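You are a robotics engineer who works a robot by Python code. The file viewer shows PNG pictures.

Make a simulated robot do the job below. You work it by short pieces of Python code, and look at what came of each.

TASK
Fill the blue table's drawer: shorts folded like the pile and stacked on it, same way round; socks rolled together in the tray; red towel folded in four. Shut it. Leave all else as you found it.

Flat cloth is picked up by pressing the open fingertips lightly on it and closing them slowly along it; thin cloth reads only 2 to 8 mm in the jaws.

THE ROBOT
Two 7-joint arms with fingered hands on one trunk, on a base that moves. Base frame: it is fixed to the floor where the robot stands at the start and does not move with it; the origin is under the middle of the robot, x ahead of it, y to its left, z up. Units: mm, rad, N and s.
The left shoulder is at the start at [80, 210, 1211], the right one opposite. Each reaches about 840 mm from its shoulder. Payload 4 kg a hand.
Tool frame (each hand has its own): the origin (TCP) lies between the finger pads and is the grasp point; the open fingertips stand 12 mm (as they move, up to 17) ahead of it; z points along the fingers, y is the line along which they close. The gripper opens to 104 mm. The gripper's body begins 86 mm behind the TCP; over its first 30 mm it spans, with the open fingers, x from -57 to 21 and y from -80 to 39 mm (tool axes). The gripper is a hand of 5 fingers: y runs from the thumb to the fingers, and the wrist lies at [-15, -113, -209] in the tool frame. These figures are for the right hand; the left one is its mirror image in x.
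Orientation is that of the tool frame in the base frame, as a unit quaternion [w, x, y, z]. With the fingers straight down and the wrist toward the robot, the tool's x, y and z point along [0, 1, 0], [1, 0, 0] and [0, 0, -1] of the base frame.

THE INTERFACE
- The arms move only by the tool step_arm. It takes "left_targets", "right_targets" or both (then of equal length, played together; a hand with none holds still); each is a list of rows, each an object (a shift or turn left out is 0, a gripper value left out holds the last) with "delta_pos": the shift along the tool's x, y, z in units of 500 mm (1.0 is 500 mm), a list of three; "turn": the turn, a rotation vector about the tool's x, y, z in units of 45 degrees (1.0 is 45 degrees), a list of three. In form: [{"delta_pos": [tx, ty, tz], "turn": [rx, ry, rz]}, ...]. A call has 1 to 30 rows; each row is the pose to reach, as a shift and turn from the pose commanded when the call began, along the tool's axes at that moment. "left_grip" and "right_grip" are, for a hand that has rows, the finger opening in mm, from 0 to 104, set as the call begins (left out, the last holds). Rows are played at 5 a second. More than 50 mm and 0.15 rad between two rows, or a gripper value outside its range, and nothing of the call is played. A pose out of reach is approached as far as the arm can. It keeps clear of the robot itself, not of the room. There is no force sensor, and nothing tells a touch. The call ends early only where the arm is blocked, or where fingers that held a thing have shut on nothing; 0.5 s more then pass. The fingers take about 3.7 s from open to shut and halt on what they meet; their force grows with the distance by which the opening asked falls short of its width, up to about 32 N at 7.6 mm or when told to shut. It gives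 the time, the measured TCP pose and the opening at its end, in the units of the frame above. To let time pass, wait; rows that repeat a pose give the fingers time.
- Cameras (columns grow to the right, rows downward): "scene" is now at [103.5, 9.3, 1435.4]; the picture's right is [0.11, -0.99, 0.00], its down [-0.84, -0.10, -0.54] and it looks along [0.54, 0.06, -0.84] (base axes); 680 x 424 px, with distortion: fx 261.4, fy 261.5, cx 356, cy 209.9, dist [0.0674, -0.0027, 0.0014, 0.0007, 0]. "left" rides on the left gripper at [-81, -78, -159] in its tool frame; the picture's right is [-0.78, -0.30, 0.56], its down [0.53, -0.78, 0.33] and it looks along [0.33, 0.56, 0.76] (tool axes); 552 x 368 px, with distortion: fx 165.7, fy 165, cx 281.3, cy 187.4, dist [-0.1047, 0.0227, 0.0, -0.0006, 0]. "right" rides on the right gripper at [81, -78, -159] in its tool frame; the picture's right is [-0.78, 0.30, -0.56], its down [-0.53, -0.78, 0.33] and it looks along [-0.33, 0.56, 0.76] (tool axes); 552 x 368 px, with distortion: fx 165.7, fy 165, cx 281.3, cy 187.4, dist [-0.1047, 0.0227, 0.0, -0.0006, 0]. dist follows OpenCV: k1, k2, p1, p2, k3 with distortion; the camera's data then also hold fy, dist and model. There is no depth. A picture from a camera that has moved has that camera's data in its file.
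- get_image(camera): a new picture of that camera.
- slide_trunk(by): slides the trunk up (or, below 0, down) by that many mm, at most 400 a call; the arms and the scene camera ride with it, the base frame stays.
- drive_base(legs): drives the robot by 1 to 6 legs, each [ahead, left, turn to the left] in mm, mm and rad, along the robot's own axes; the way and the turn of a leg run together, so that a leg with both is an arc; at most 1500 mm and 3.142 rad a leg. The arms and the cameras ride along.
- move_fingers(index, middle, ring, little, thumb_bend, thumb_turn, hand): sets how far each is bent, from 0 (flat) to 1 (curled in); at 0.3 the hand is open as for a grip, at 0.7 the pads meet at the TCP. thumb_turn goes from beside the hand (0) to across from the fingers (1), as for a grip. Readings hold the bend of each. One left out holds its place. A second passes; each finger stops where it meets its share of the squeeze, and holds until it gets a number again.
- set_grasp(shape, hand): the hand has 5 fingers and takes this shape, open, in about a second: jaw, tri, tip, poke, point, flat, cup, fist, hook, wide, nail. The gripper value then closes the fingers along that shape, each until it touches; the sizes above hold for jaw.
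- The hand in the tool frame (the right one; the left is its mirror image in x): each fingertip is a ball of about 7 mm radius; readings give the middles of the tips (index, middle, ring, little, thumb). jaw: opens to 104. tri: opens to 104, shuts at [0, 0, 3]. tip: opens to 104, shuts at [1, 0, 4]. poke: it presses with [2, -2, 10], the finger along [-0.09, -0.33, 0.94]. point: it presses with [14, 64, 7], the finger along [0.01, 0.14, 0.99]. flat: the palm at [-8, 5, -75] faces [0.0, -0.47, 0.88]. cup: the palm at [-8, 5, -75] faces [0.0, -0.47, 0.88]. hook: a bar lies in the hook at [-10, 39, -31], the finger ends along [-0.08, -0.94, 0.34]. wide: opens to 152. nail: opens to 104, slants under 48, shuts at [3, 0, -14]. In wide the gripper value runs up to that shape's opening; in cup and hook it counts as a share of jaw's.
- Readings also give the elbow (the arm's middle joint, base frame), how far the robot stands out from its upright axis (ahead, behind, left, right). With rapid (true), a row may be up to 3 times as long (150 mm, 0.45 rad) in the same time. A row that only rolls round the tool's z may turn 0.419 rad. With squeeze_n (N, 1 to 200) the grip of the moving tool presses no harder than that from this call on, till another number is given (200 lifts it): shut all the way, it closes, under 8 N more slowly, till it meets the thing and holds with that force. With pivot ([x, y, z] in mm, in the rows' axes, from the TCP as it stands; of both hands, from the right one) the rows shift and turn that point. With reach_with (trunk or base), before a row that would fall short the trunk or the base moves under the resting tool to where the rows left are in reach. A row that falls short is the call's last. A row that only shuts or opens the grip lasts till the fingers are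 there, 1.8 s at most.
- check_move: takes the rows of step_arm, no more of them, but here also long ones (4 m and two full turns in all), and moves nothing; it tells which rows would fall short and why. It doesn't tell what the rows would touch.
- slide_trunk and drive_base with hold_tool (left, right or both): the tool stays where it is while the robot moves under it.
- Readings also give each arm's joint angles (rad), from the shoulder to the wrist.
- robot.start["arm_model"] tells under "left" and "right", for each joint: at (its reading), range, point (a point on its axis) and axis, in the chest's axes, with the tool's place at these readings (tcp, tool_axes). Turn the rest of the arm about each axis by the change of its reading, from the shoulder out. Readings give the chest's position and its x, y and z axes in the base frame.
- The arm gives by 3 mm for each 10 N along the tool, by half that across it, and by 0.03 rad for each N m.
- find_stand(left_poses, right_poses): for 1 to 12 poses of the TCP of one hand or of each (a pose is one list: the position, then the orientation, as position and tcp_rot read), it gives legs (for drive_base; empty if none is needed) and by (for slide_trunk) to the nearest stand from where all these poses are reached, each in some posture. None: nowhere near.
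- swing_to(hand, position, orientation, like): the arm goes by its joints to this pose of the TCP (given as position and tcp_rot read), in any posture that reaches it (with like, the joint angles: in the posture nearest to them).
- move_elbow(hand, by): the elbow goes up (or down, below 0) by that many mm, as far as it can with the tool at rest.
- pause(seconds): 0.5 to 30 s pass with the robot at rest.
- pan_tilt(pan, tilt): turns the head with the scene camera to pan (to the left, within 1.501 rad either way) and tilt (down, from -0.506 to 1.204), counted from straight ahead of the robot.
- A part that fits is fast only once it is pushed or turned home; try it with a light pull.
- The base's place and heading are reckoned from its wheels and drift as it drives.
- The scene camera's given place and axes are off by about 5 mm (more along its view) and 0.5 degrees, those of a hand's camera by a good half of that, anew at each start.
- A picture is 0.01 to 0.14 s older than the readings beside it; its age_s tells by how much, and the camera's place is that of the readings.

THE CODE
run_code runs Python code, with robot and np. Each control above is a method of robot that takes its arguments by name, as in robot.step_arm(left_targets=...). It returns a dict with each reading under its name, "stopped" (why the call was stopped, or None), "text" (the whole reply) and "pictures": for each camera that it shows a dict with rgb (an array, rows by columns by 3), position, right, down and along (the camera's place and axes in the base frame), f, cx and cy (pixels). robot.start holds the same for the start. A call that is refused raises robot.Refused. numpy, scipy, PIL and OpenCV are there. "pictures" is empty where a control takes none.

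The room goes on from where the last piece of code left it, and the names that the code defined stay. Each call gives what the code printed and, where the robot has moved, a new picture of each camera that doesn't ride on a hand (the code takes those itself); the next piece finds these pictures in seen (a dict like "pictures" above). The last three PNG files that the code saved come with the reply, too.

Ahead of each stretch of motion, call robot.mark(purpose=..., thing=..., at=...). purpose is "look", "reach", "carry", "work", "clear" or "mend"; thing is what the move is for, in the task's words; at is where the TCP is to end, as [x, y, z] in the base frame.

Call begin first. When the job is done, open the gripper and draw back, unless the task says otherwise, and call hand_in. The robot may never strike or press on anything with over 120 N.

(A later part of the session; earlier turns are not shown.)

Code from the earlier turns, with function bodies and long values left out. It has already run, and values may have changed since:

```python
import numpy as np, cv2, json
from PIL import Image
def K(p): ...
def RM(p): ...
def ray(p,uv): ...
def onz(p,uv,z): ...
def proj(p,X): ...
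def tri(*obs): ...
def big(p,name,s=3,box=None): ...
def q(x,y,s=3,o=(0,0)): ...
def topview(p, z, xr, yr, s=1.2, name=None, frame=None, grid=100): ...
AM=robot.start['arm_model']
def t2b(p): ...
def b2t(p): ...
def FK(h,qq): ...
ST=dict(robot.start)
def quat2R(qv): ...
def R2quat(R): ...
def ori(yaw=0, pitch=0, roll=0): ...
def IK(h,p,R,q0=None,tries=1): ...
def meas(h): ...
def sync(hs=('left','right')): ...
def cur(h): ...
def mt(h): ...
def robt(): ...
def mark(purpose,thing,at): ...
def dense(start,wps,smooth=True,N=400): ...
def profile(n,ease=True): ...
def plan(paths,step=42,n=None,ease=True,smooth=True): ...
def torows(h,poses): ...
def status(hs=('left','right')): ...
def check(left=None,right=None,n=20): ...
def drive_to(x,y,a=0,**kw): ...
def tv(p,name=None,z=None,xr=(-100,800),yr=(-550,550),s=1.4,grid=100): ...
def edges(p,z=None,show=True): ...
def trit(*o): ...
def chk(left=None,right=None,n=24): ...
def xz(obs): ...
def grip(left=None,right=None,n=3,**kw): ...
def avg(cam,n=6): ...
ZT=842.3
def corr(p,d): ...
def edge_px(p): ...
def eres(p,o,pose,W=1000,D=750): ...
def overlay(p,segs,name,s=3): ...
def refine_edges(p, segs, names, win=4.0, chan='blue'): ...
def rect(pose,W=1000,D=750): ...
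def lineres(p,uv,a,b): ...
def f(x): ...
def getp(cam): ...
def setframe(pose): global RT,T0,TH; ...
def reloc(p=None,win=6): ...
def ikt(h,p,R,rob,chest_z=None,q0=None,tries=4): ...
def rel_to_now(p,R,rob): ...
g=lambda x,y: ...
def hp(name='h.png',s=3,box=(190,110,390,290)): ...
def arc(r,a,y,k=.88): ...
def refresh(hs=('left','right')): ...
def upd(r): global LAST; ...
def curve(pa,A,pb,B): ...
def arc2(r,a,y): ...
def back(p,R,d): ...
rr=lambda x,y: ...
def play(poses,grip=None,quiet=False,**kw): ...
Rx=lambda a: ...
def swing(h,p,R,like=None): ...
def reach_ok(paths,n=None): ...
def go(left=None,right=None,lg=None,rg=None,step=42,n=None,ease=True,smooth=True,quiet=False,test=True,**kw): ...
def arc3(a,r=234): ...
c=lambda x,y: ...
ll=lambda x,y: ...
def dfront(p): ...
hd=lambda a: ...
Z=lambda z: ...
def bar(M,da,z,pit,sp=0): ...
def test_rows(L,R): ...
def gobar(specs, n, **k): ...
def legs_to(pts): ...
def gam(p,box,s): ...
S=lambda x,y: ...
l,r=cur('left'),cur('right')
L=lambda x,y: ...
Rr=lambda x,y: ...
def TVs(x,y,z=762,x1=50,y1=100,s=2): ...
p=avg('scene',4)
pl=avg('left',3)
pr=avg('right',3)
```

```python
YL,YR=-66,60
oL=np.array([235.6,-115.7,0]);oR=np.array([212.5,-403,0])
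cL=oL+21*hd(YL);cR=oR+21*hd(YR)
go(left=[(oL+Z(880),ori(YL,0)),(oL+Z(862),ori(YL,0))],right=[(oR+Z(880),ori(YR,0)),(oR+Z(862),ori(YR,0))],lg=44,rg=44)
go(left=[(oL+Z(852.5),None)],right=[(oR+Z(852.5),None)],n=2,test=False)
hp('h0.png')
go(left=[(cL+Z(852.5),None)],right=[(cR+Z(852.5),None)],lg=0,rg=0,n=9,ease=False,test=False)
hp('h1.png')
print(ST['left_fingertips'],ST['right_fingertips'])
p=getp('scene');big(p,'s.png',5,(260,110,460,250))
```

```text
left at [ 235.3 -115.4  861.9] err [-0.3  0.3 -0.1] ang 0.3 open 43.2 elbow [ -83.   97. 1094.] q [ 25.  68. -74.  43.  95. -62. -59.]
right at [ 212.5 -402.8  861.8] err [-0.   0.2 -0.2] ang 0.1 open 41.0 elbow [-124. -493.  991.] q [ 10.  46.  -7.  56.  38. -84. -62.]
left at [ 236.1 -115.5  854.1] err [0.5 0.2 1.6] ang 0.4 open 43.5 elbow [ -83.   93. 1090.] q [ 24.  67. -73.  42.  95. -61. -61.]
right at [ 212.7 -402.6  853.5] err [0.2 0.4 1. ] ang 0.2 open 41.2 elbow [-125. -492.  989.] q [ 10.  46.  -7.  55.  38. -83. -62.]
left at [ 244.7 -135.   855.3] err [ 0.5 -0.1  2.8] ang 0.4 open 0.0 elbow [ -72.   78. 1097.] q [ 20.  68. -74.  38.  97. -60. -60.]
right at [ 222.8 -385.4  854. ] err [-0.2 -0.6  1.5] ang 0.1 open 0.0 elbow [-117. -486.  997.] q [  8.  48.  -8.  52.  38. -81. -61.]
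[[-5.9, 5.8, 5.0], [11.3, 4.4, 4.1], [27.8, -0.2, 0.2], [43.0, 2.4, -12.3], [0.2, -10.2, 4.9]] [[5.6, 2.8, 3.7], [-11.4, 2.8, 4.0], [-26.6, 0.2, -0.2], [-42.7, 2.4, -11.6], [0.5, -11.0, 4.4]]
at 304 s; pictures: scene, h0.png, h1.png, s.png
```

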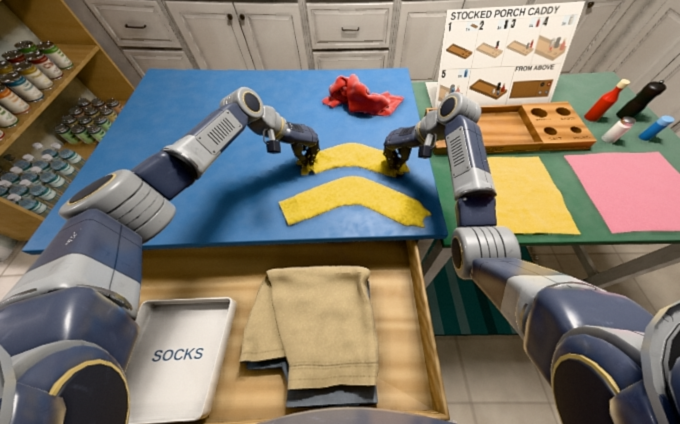

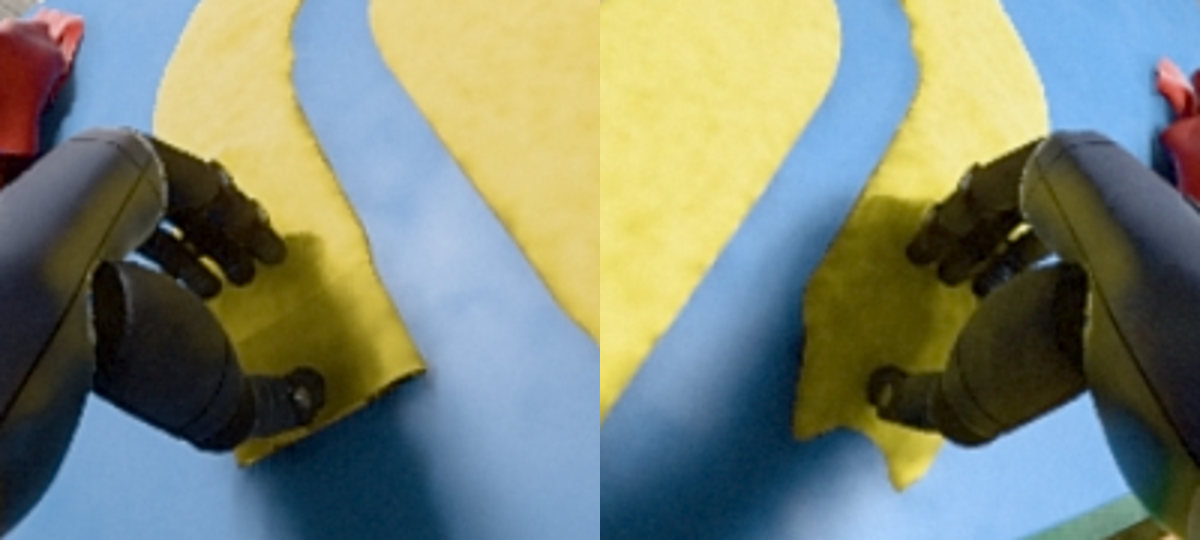

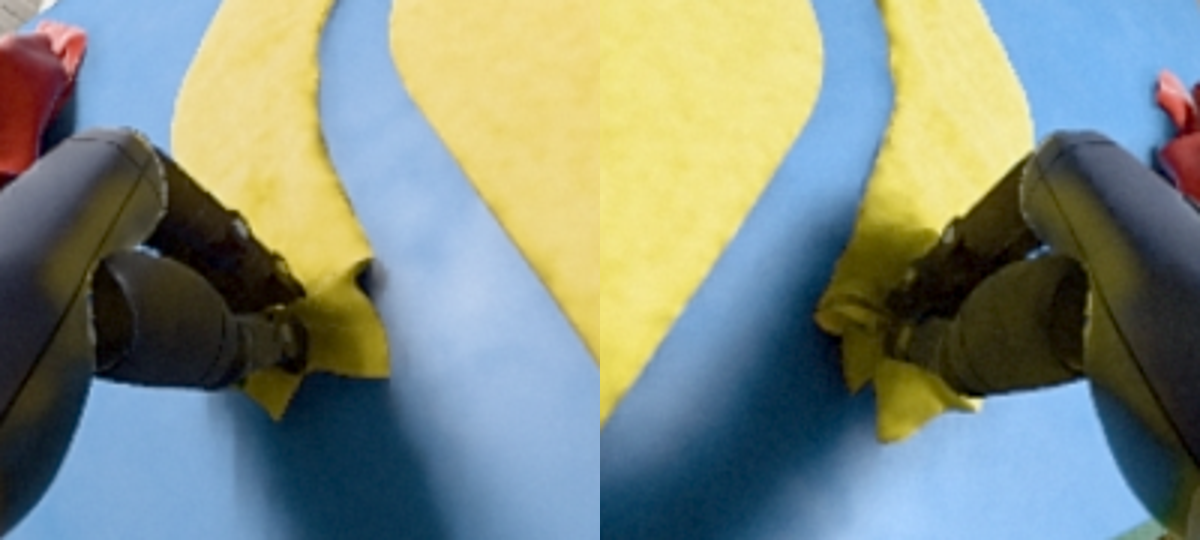

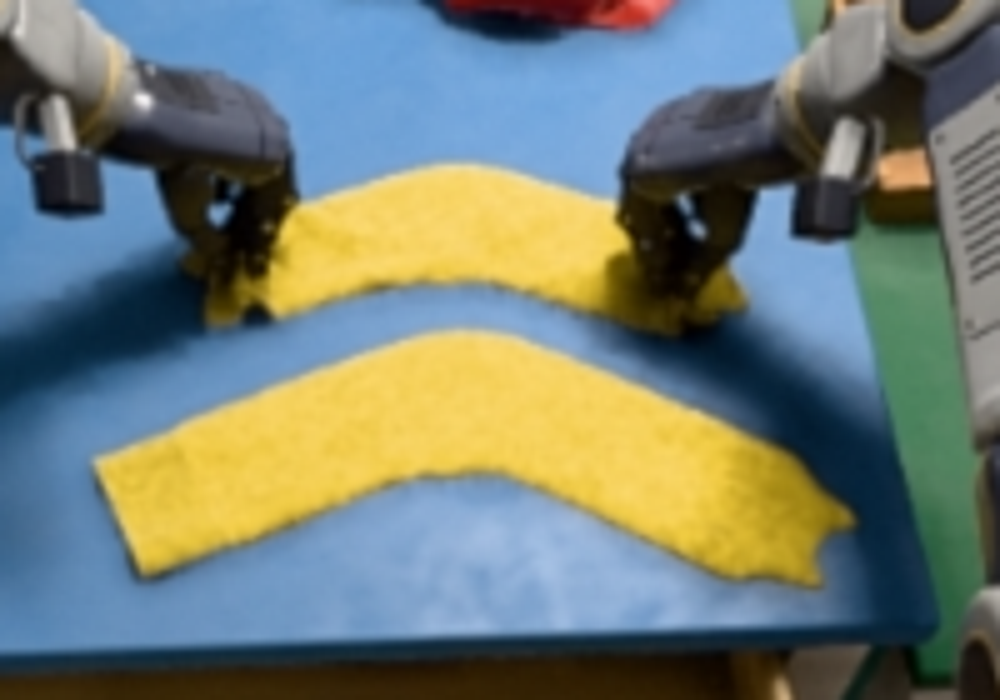

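```python
D=np.array([-145.,0,0])
mark('carry','socks',cR+D+Z(860))
go(left=[(cL+Z(885),None),(cL+.25*D+Z(910),None)],right=[(cR+Z(885),None),(cR+.25*D+Z(910),None)],n=7)
p=getp('scene');big(p,'s.png',5,(260,110,460,250))
pl=avg('left',2);pr=avg('right',2)
Image.fromarray(np.hstack([gam(pl,(200,60,452,300),3),gam(pr,(110,60,362,300),3)])).save('h.png')
```

```text
left at [ 208.3 -135.3  910.1] err [ 0.4 -0.4  0.1] ang 0.2 open 0.0 elbow [ -90.  122. 1111.] q [ 30.  71. -77.  58.  93. -63. -47.]
right at [ 187.1 -384.5  909.7] err [ 0.3  0.3 -0.3] ang 0.2 open 0.0 elbow [-130. -489.  985.] q [  9.  45.  -8.  69.  37. -92. -54.]
at 307 s; pictures: scene, s.png, h.png
```

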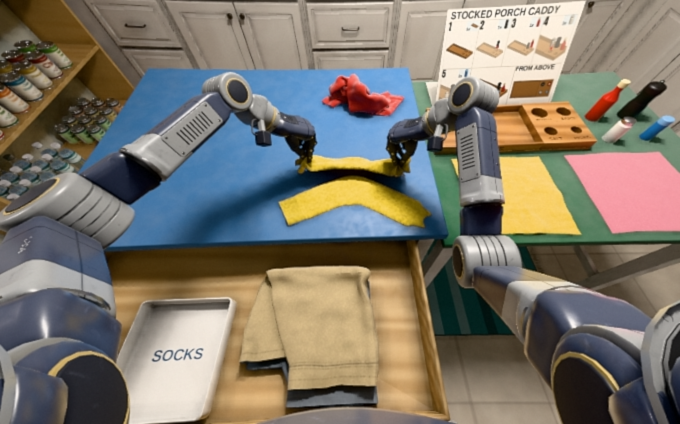

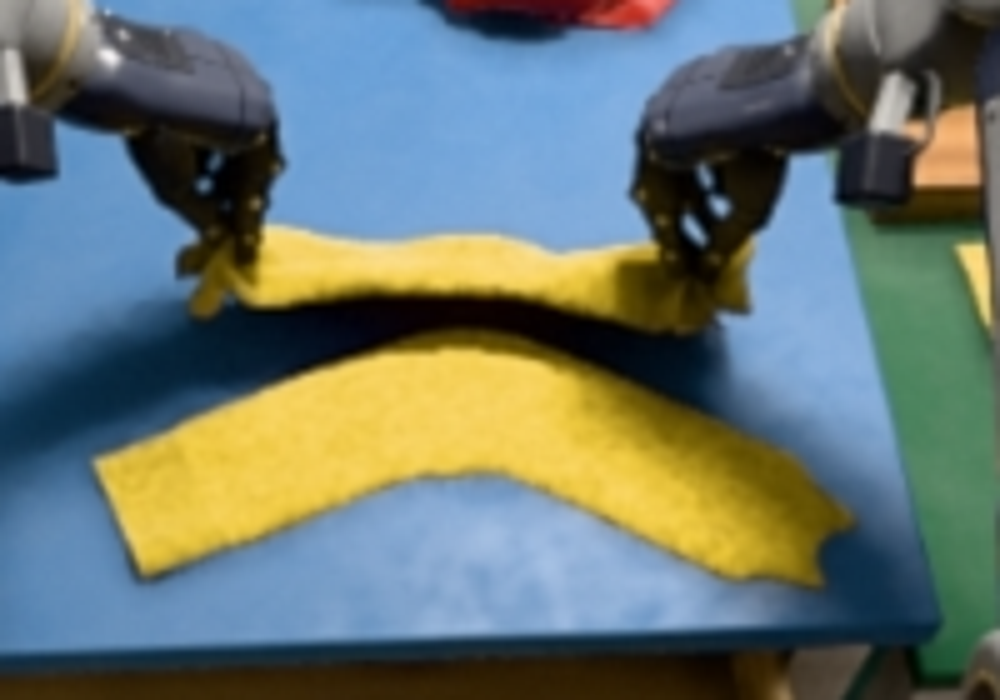

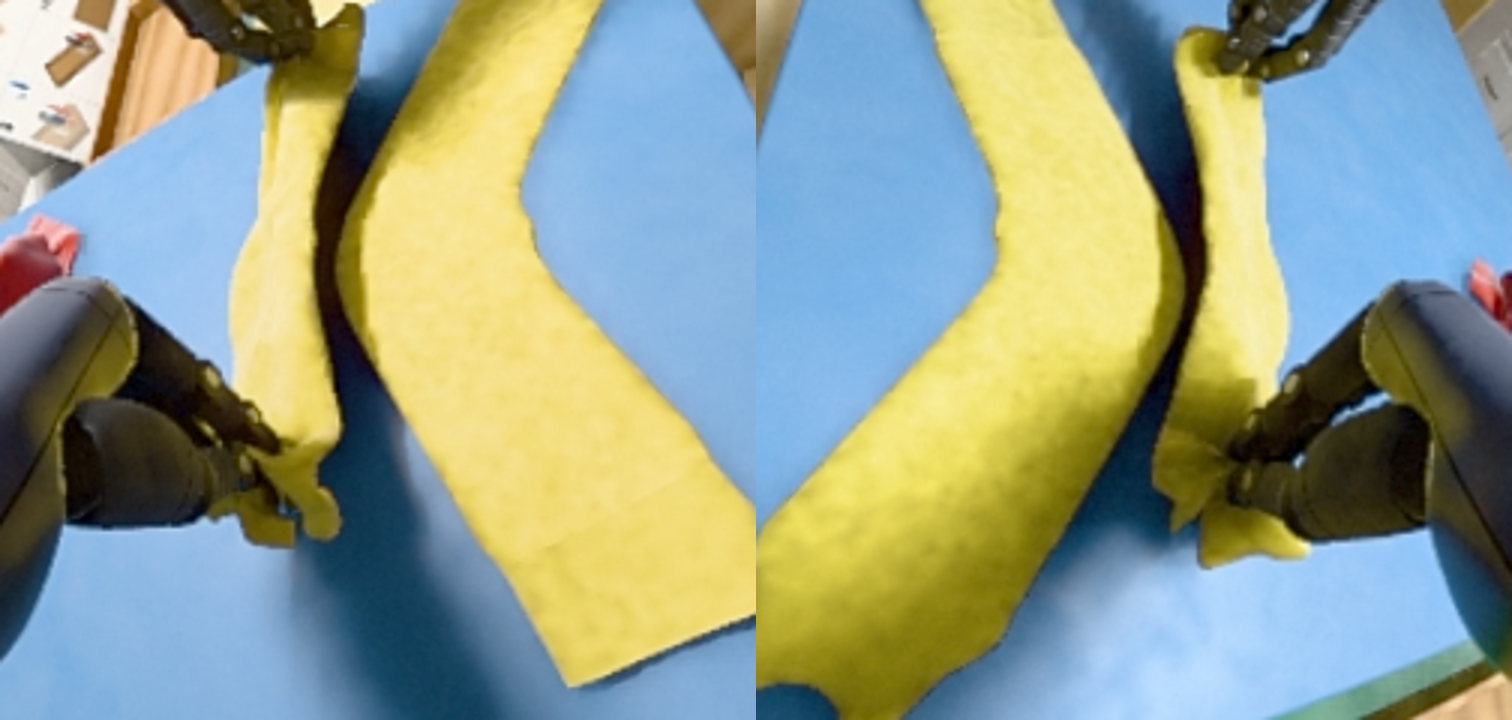

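```python
go(left=[(cL+.7*D+Z(905),None),(cL+D+Z(860),None)],right=[(cR+.7*D+Z(905),None),(cR+D+Z(860),None)],n=9)
p=getp('scene');tv(p,'t.png',z=ZT+10,xr=(-20,300),yr=(-540,20),s=2.4,grid=50)
pl=avg('left',2);pr=avg('right',2)
Image.fromarray(np.hstack([gam(pl,(200,60,452,300),3),gam(pr,(110,60,362,300),3)])).save('h.png')
```

```text
left at [  99.8 -134.8  860.4] err [0.7 0.1 0.4] ang 0.2 open 0.0 elbow [-163.  172. 1069.] q [ 48.  62. -89.  85.  82. -56. -35.]
right at [  78.4 -384.6  860.1] err [0.4 0.2 0.1] ang 0.2 open 0.0 elbow [-232. -478.  926.] q [ 12.  22.  -8.  93.  36. -95. -54.]
at 310 s; pictures: scene, t.png, h.png
```

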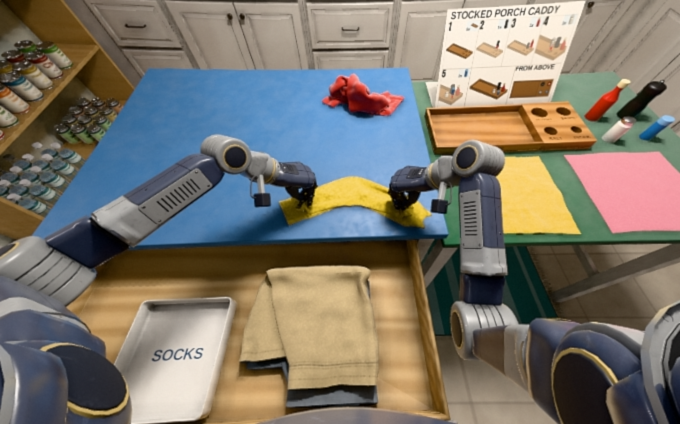

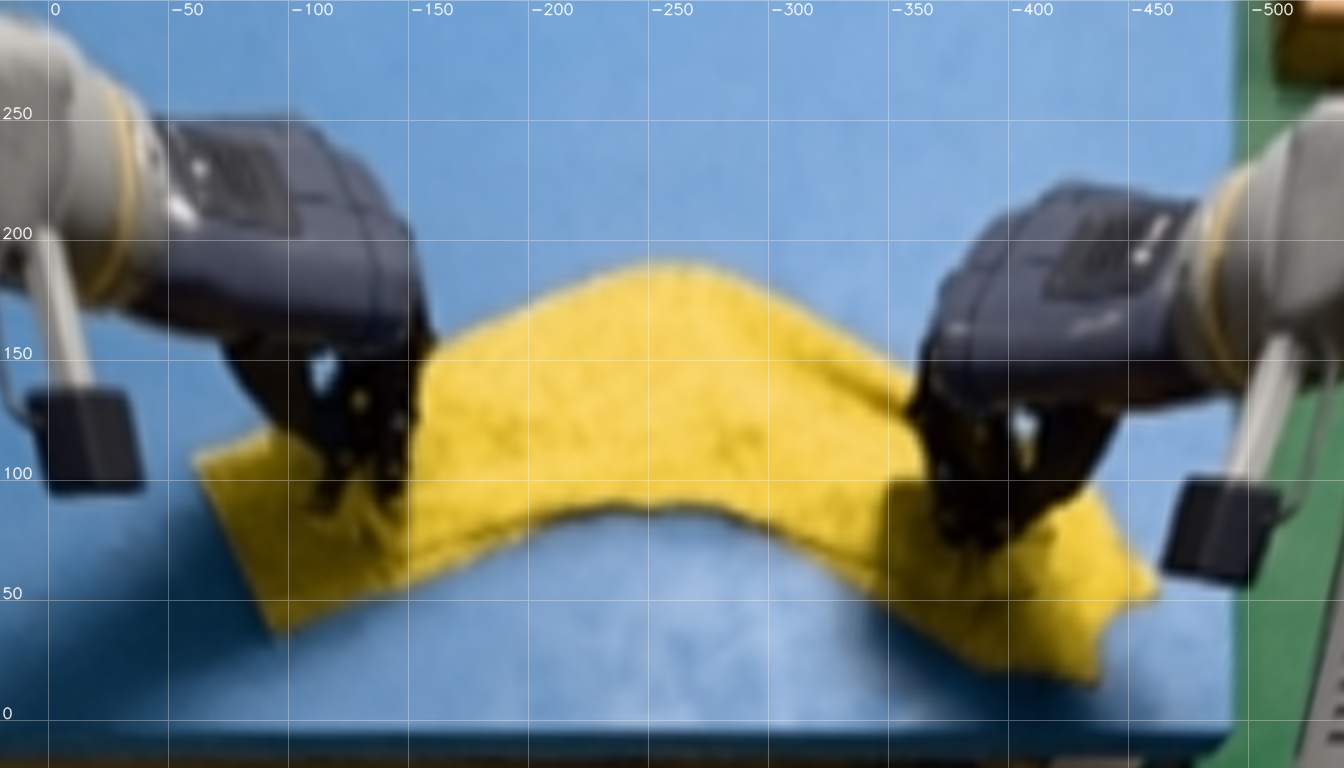

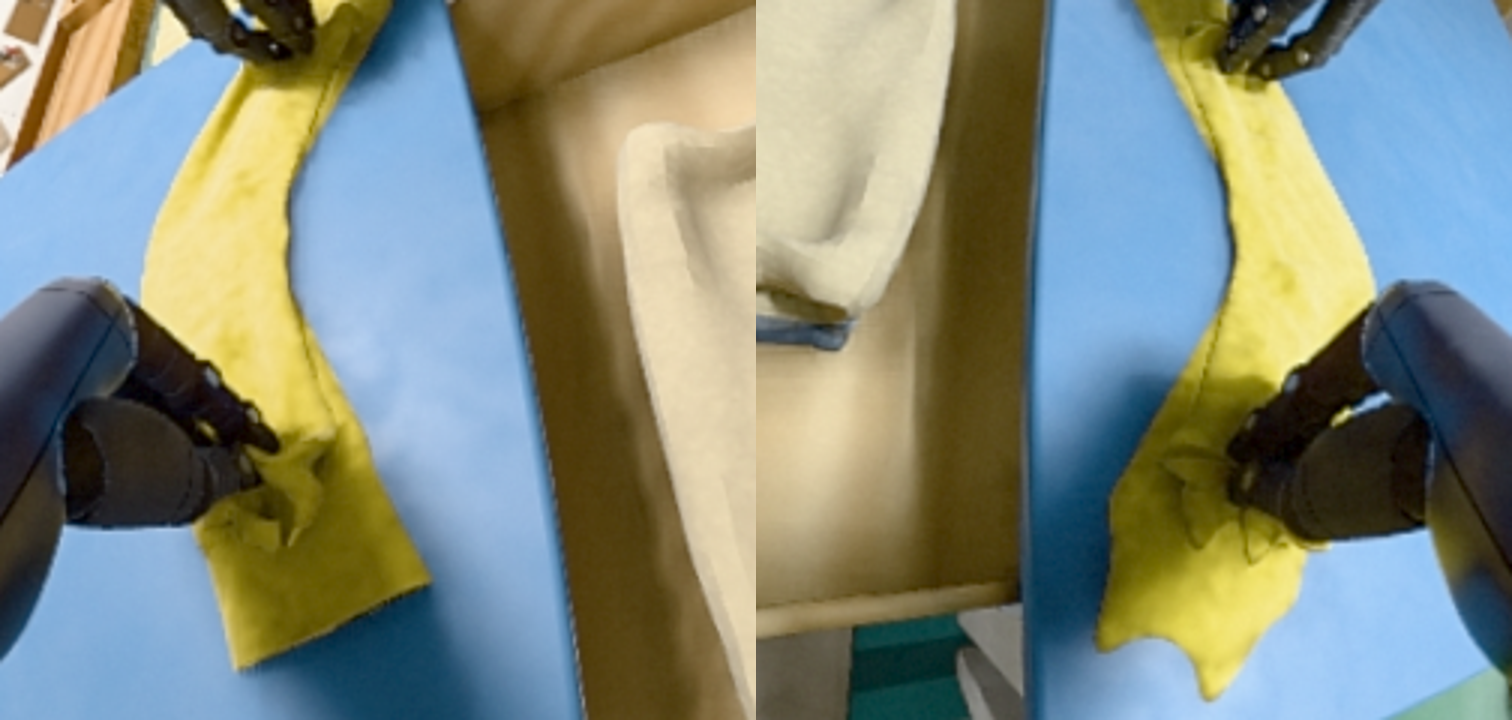

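```python
go(left=[(cL+D+Z(856.5),None)],right=[(cR+D+Z(855.5),None)],n=1,test=False,quiet=True)
go(left=[(oL+D+Z(855.5),None)],right=[(oR+D+Z(855),None)],lg=46,rg=46,n=8,ease=False,test=False)
mark('clear','socks',oR+D+Z(900))
go(left=[(oL+D+Z(900),None)],right=[(oR+D+Z(900),None)],n=4,test=False)
p=avg('scene',3);tv(p,'t.png',z=ZT+10,xr=(-20,300),yr=(-540,20),s=2.4,grid=50)
pl=avg('left',2);pr=avg('right',2)
Image.fromarray(np.hstack([gam(pl,(200,60,452,300),3),gam(pr,(110,60,362,300),3)])).save('h.png')
```

```text
left at [  90.9 -115.7  856.1] err [ 0.3 -0.   0.6] ang 0.2 open 14.5 elbow [-180.  181. 1064.] q [ 52.  61. -90.  87.  82. -57. -38.]
right at [  68.  -402.8  855. ] err [0.5 0.2 0. ] ang 0.1 open 22.5 elbow [-242. -480.  923.] q [ 14.  20.  -7.  94.  36. -96. -57.]
left at [  91.  -116.3  899.7] err [ 0.4 -0.6 -0.3] ang 0.2 open 42.0 elbow [-171.  189. 1086.] q [ 52.  65. -87.  90.  85. -61. -34.]
right at [  67.3 -402.9  899.8] err [-0.2  0.1 -0.2] ang 0.1 open 45.0 elbow [-220. -485.  931.] q [  14.   25.   -6.   98.   38. -103.  -52.]
at 315 s; pictures: scene, t.png, h.png
```

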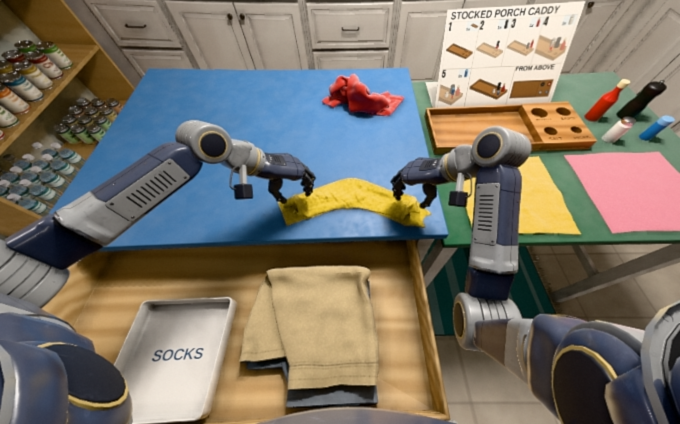

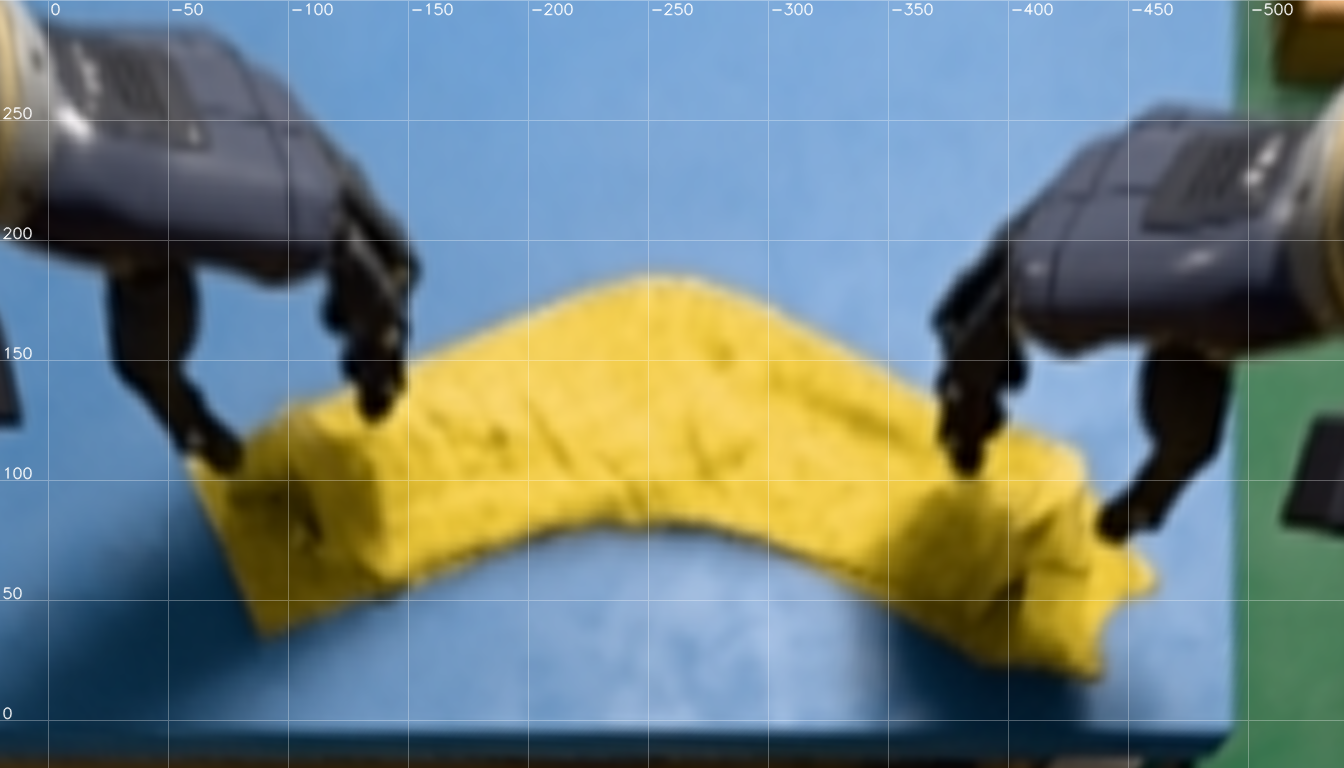

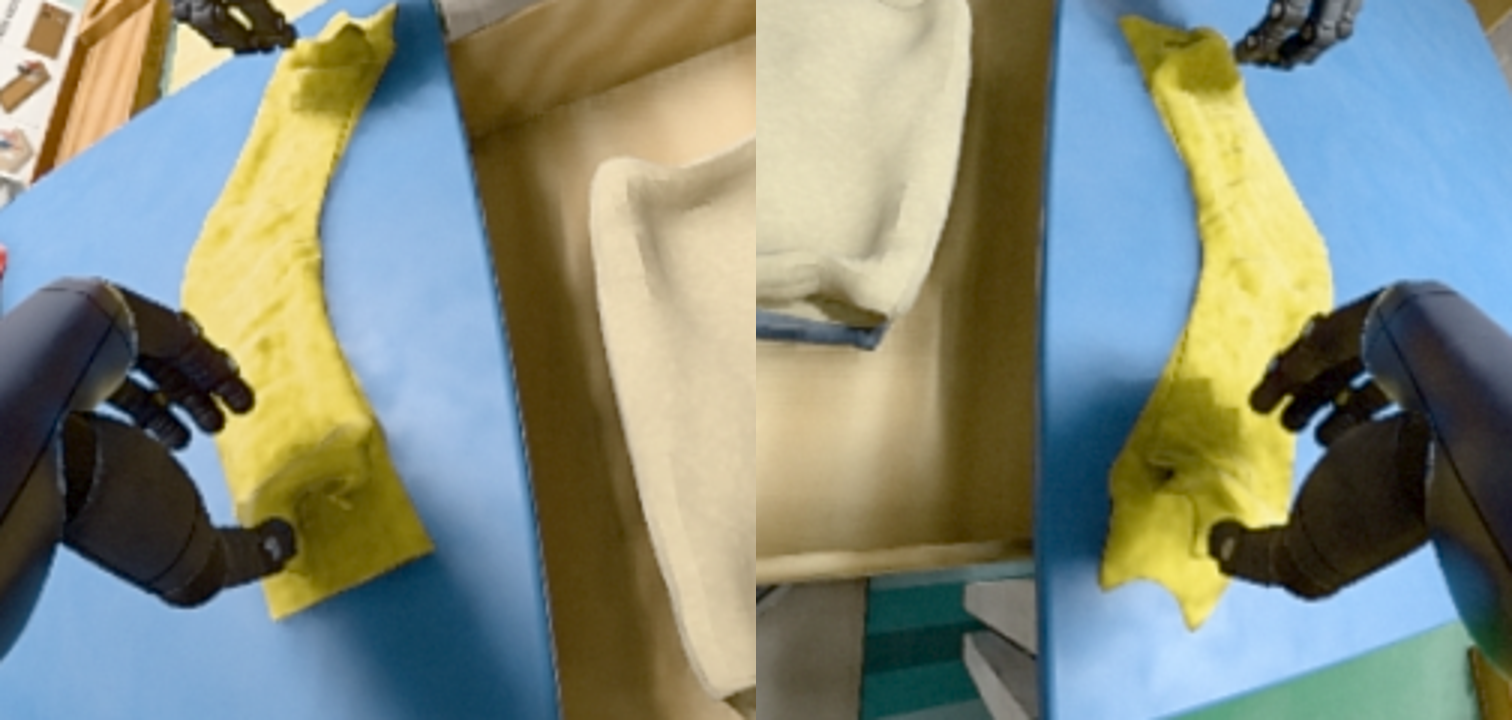

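```python
pl=avg('left',6);pr=avg('right',6)
def enh(p,box,s,g=1.0,lo=0,hi=255):
    im=Image.fromarray(p['rgb']).crop(box).point(lambda v:int(255*np.clip((v-lo)/(hi-lo),0,1)**g));return np.array(im.resize((im.width*s,im.height*s),Image.LANCZOS))
Image.fromarray(np.hstack([enh(pl,(265,180,355,275),9,1,20,210),enh(pr,(210,180,300,275),9,1,20,210)])).save('h.png')
Image.fromarray(np.hstack([enh(pl,(275,50,345,110),10,1,20,230),enh(pr,(220,50,290,110),10,1,20,230)])).save('h2.png')
print(ST['right_bend'],ST['right_fingertips'])
```

```text
[0.52, 0.52, 0.52, 0.52, 0.53, 1.0] [[6.3, 29.8, 3.6], [-10.4, 29.4, 4.2], [-27.1, 30.8, 0.2], [-41.8, 32.1, -11.8], [-0.2, -30.6, 2.9]]
at 315 s; pictures: h.png, h2.png
```

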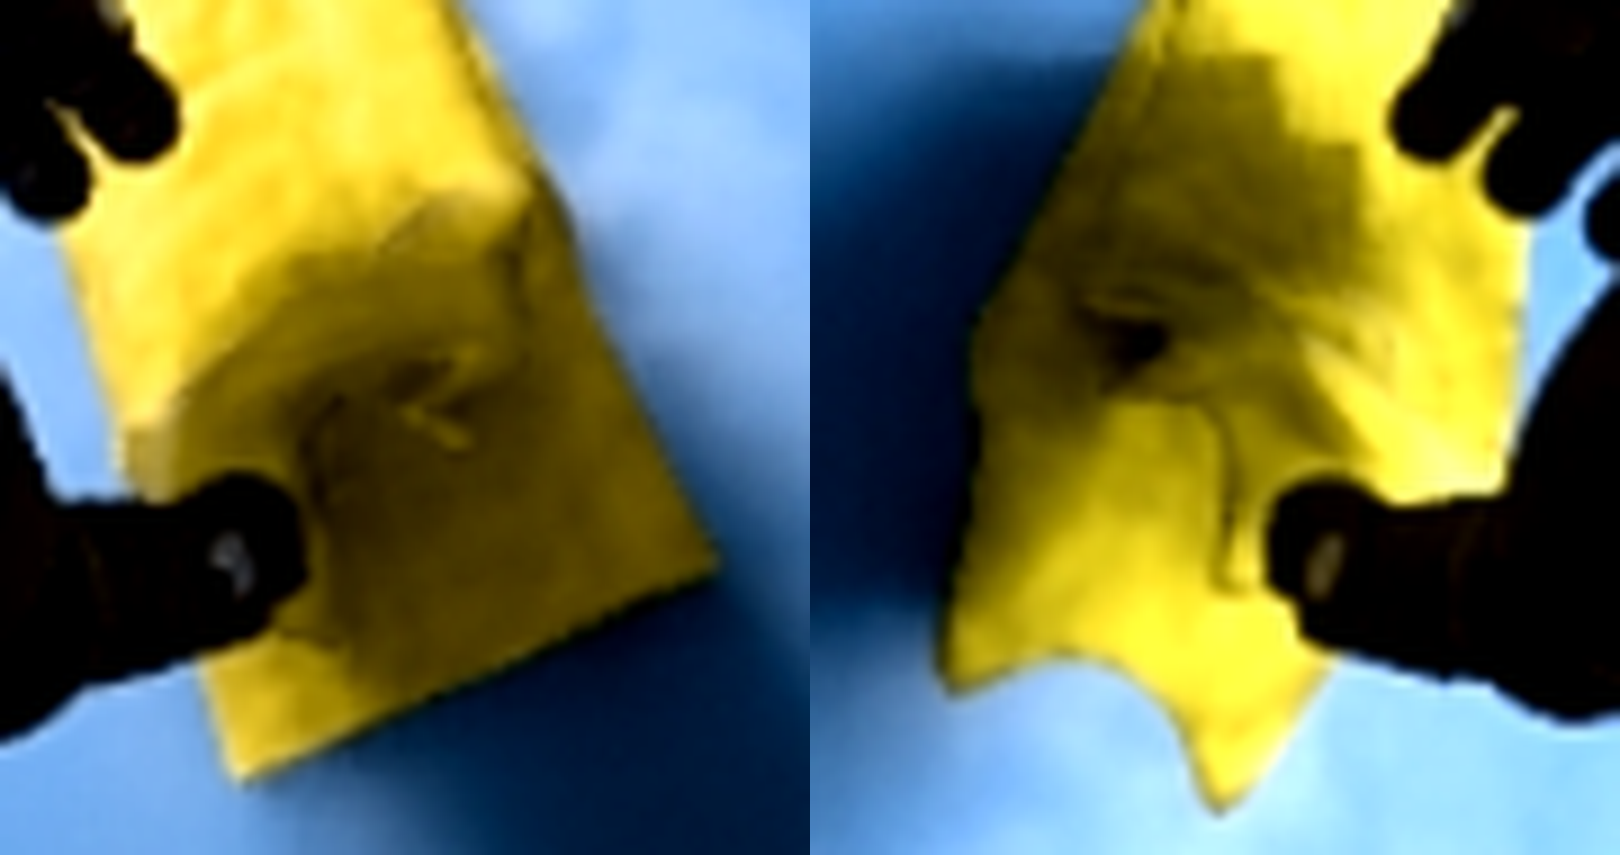

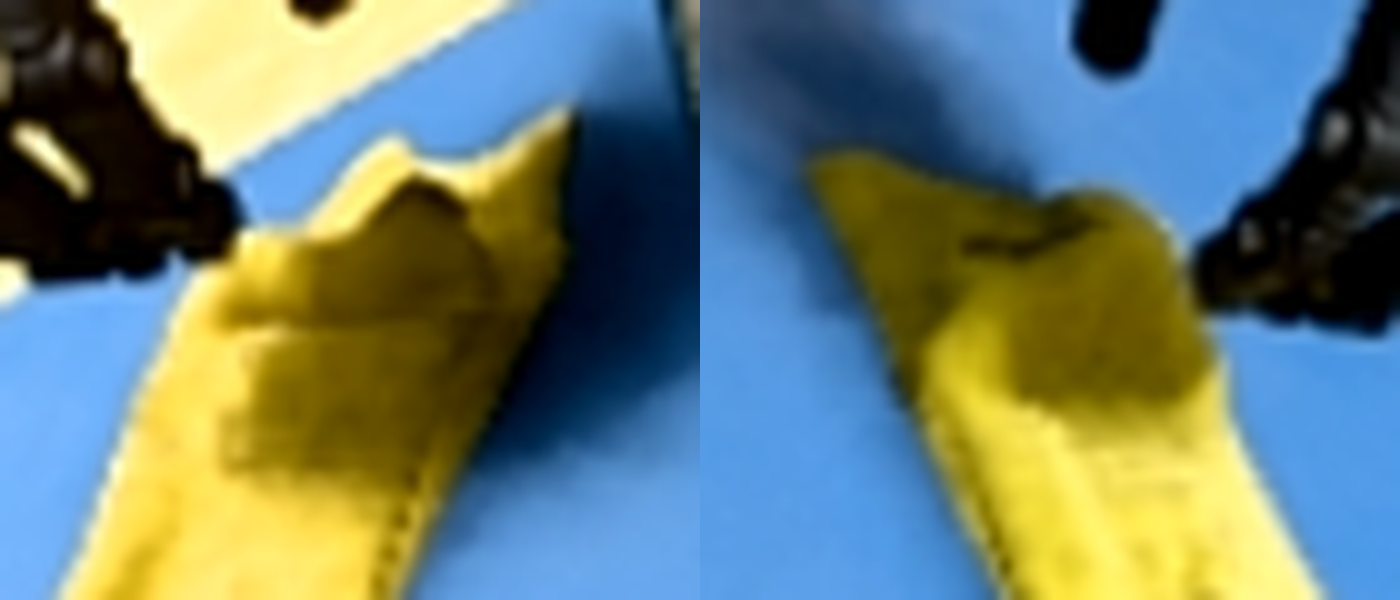

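```python
for st in [(-405,-250,0),(-400,-240,-18),(-405,-250,-30),(-405,-300,-35)]:
    rob=[st[0],st[1],np.radians(st[2])]
    print(st)
    for pp,yaw,pit in [((55,-425,860),-120,-15),((90,-365,870),-120,55),((115,-320,880),-118,55),((135,-270,880),-100,55),((135,-250,865),-85,-20)]:
        print('   ',pp,yaw,pit,*ikt('left',pp,ori(yaw,pit),rob))
print(np.degrees(AM['left']['range']).round())
```

```text
(-405, -250, 0)
    (55, -425, 860) -120 -15 [-21.  74. -81.  36.  94. -73. -68.] 0.0 [ -51. -124. 1127.]
    (90, -365, 870) -120 55 [ -14.   60.   39.    3.   45. -101. -120.] 30.1 [ -86. -112. 1047.]
    (115, -320, 880) -118 55 [  -6.   63. -134.    3. -145. -101. -121.] 32.2 [ -53.  -54. 1090.]
    (135, -270, 880) -100 55 [  -0.   58.   19.    3.   68. -100. -119.] 1.6 [ -83.  -49. 1037.]
    (135, -250, 865) -85 -20 [  8.  74. -87.  54.  87. -70. -41.] 0.0 [ -44.   17. 1130.]
(-400, -240, -18)
    (55, -425, 860) -120 -15 [  8.  71. -86.  62.  89. -70. -52.] 0.0 [  22.  -94. 1115.]
    (90, -365, 870) -120 55 [  15.   51.  -54.   19.  132. -100. -116.] 0.0 [ -33.  -61. 1016.]
    (115, -320, 880) -118 55 [  19.   54.  -52.   16.  130. -105. -116.] 0.0 [ -27.  -44. 1025.]
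    (135, -270, 880) -100 55 [  43.   43.  -58.   42.  130.  -89. -108.] 0.0 [-91.  32. 984.]
    (135, -250, 865) -85 -20 [ 37.  72. -91.  76.  81. -70. -29.] 0.0 [   2.   49. 1121.]
(-405, -250, -30)
    (55, -425, 860) -120 -15 [ 30.  70. -90.  77.  86. -70. -46.] 0.0 [  48.  -88. 1108.]
    (90, -365, 870) -120 55 [  43.   46.  -67.   37.  135.  -97. -112.] 0.0 [-32. -42. 998.]
    (115, -320, 880) -118 55 [  47.   48.  -62.   34.  132. -103. -112.] 0.0 [ -31.  -30. 1003.]
    (135, -270, 880) -100 55 [  68.   40.  -67.   50.  130.  -91. -107.] 0.0 [-95.  22. 979.]
    (135, -250, 865) -85 -20 [ 60.  72. -94.  86.  80. -70. -29.] 0.0 [   5.   51. 1119.]
(-405, -300, -35)
    (55, -425, 860) -120 -15 [ 49.  69. -94.  89.  85. -70. -46.] 0.0 [  46.  -88. 1105.]
    (90, -365, 870) -120 55 [  60.   43.  -67.   43.  129. -103. -111.] 0.0 [-49. -72. 988.]
    (115, -320, 880) -118 55 [  62.   46.  -64.   38.  129. -109. -111.] 0.0 [-41. -62. 999.]
    (135, -270, 880) -100 55 [  81.   41.  -66.   49.  128. -100. -107.] 0.0 [-100.  -25.  981.]
    (135, -250, 865) -85 -20 [ 77.  72. -97.  92.  82. -70. -35.] 0.0 [ -23.   34. 1123.]
[[-107.  107.]
 [ -66.  124.]
 [-147.  147.]
 [   2.  147.]
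 [-164.  164.]
 [-115.  115.]
 [-172.  172.]]
at 315 s; pictures: none, as the robot has not moved
```

```python
mark('reach','socks',(55,-425,858))
drive_to(-402,-250,np.radians(-22))
r=upd(robot.pan_tilt(pan=0.25,tilt=1.1))
p=reloc(win=10);sync();status()
p=avg('scene',3);big(p,'s.png',2)
tv(p,'t.png',z=ZT+10,xr=(-20,300),yr=(-540,20),s=2.4,grid=50)
pl=avg('left',2);pr=avg('right',2)
Image.fromarray(np.hstack([gam(pl,(150,40,452,340),3),gam(pr,(110,40,412,340),3)])).save('h.png')
```

```text
stopped None robot [-399.096, -246.642, -0.387]
reloc [2.0993, -3.2163, -0.0073] {'front': 40, 'right': 74, 'back': 74, 'left': 58} res 0.15
robot [-399.419, -246.451, -0.382]
left at [ 107.  -310.8  899.4] err [0. 0. 0.] ang 0.0 open 46.0 elbow [ -22.   71. 1086.] q [ 52.  65. -87.  90.  85. -61. -34.]
right at [ -21.5 -567.7  899.8] err [0. 0. 0.] ang 0.0 open 45.0 elbow [-318. -537.  931.] q [  14.   25.   -7.   98.   38. -103.  -52.]
at 318 s; pictures: scene, s.png, t.png, h.png
```

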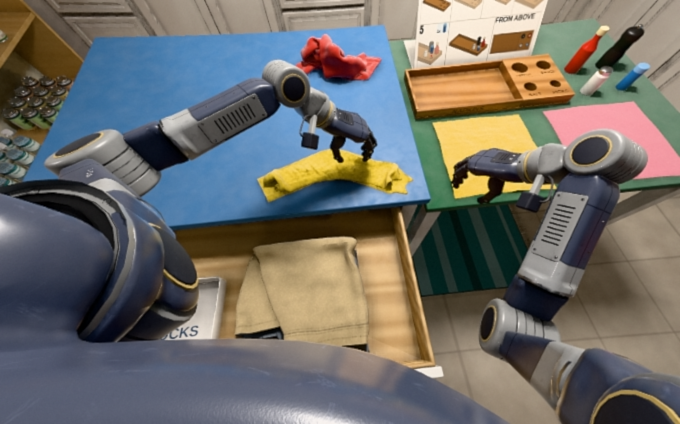

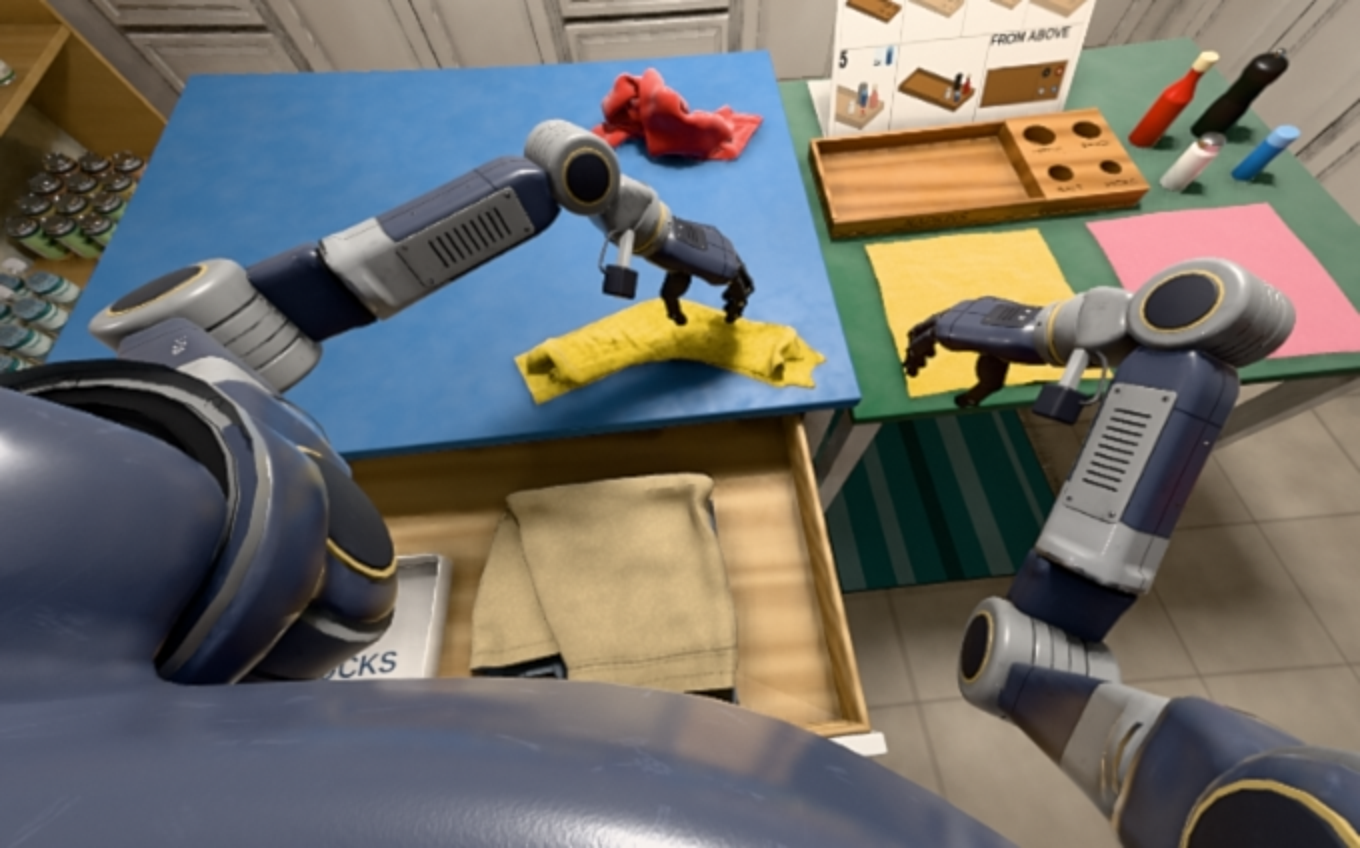

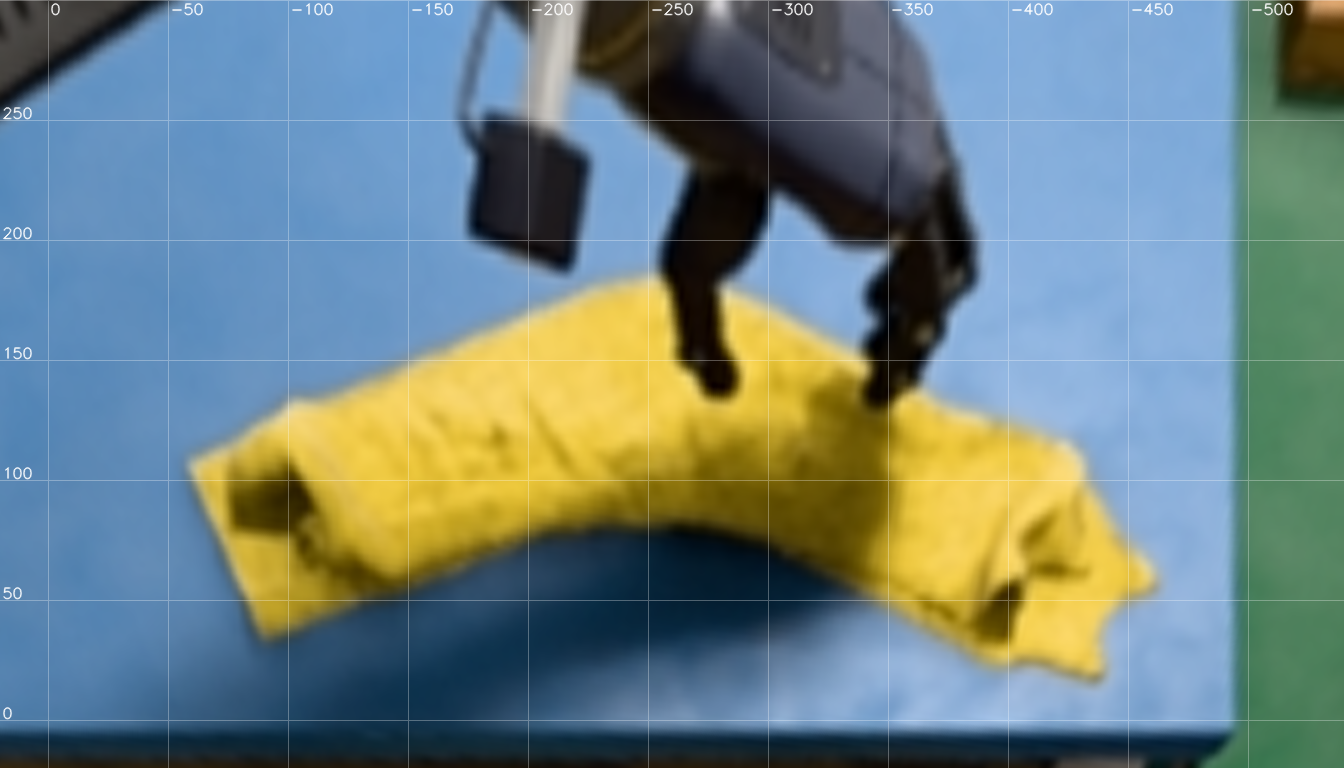

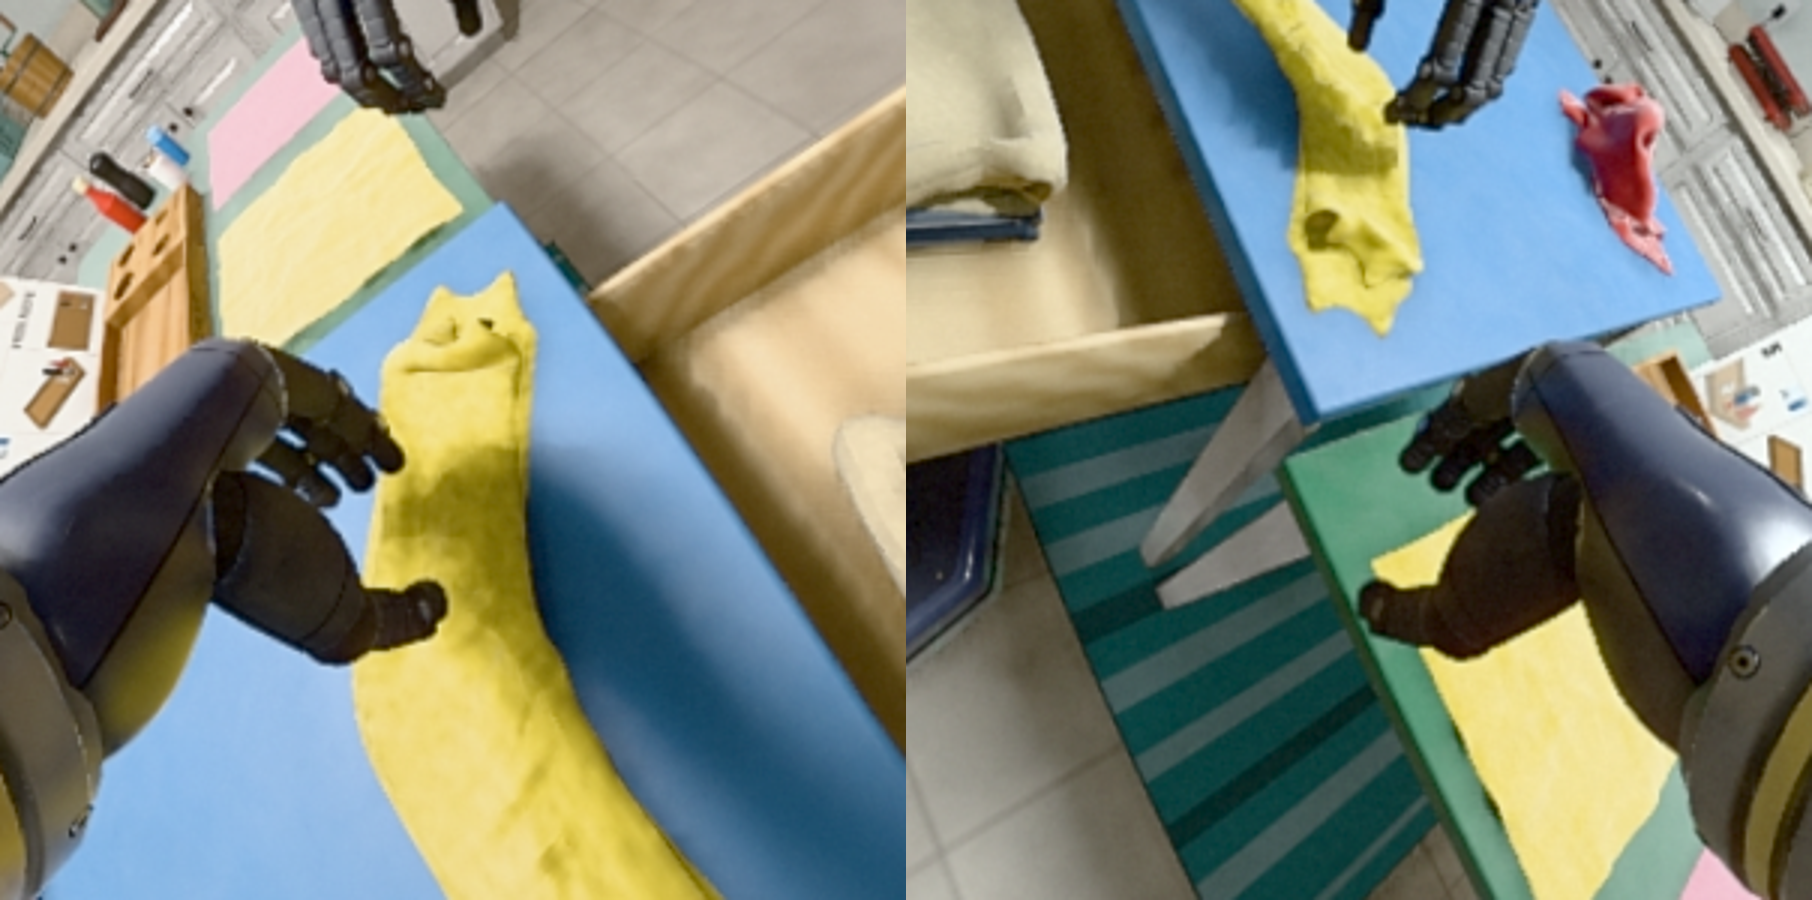

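```python
u=hd(60); ex=hd(-30); N=np.array([45.,-440,0])-6*ex
def sp(s,z): return N+s*u+Z(z)
go(left=[(sp(25,888),ori(-120,-3)),(sp(20,864),ori(-120,-3))],lg=66)
go(left=[(sp(20,854.5),None)],n=2,test=False)
def views(boxl=(215,110,375,270),boxr=None,sc=None,s=5):
    pl=avg('left',2);pr=avg('right',2);ps=avg('scene',2)
    tp=mt('left')[0]
    def around(p,w):
        c=np.ravel(proj(p,t2b(tp)));H,W=p['rgb'].shape[:2]
        x=int(np.clip(c[0]-w,0,W-2*w));y=int(np.clip(c[1]-w,0,H-2*w));return (x,y,x+2*w,y+2*w)
    b=[around(pl,60),around(pr,60),around(ps,40)]
    Image.fromarray(np.hstack([enh(pl,b[0],5,.9),enh(pr,b[1],5,.9),np.array(Image.fromarray(ps['rgb']).crop(b[2]).resize((600,600),Image.LANCZOS))])).save('v%d.png'%(views.k%3));views.k+=1
    views.last=(pl,pr,ps,b)
views.k=0
views()
go(left=[(sp(51,854),None)],lg=0,n=12,ease=False,test=False)
views();print(ST['left_fingertips'])
```

```text
left at [  49.7 -420.   864.1] err [-0.1 -0.3  0.1] ang 0.4 open 63.5 elbow [  23.  -52. 1088.] q [ 24.  66. -85.  72.  93. -67. -57.]
left at [  49.6 -420.   854.6] err [-0.2 -0.3  0.1] ang 0.3 open 63.5 elbow [  21.  -52. 1083.] q [ 24.  65. -85.  71.  93. -66. -58.]
Traceback (most recent call last):
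  File "code122", line 15, in <module>
    views()
    ~~~~~^^
  File "code122", line 11, in views
    b=[around(pl,60),around(pr,60),around(ps,40)]
       ~~~~~~^^^^^^^
  File "code122", line 9, in around
    c=np.ravel(proj(p,t2b(tp)));H,W=p['rgb'].shape[:2]
                      ~~~^^^^
  File "code6", line 8, in t2b
    p=np.array(p,float); return p@RT.T+np.r_[T0,0]
                                ~^~~~~
ValueError: matmul: Input operand 0 does not have enough dimensions (has 0, gufunc core with signature (n?,k),(k,m?)->(n?,m?) requires 1)
at 321 s; pictures: scene
```

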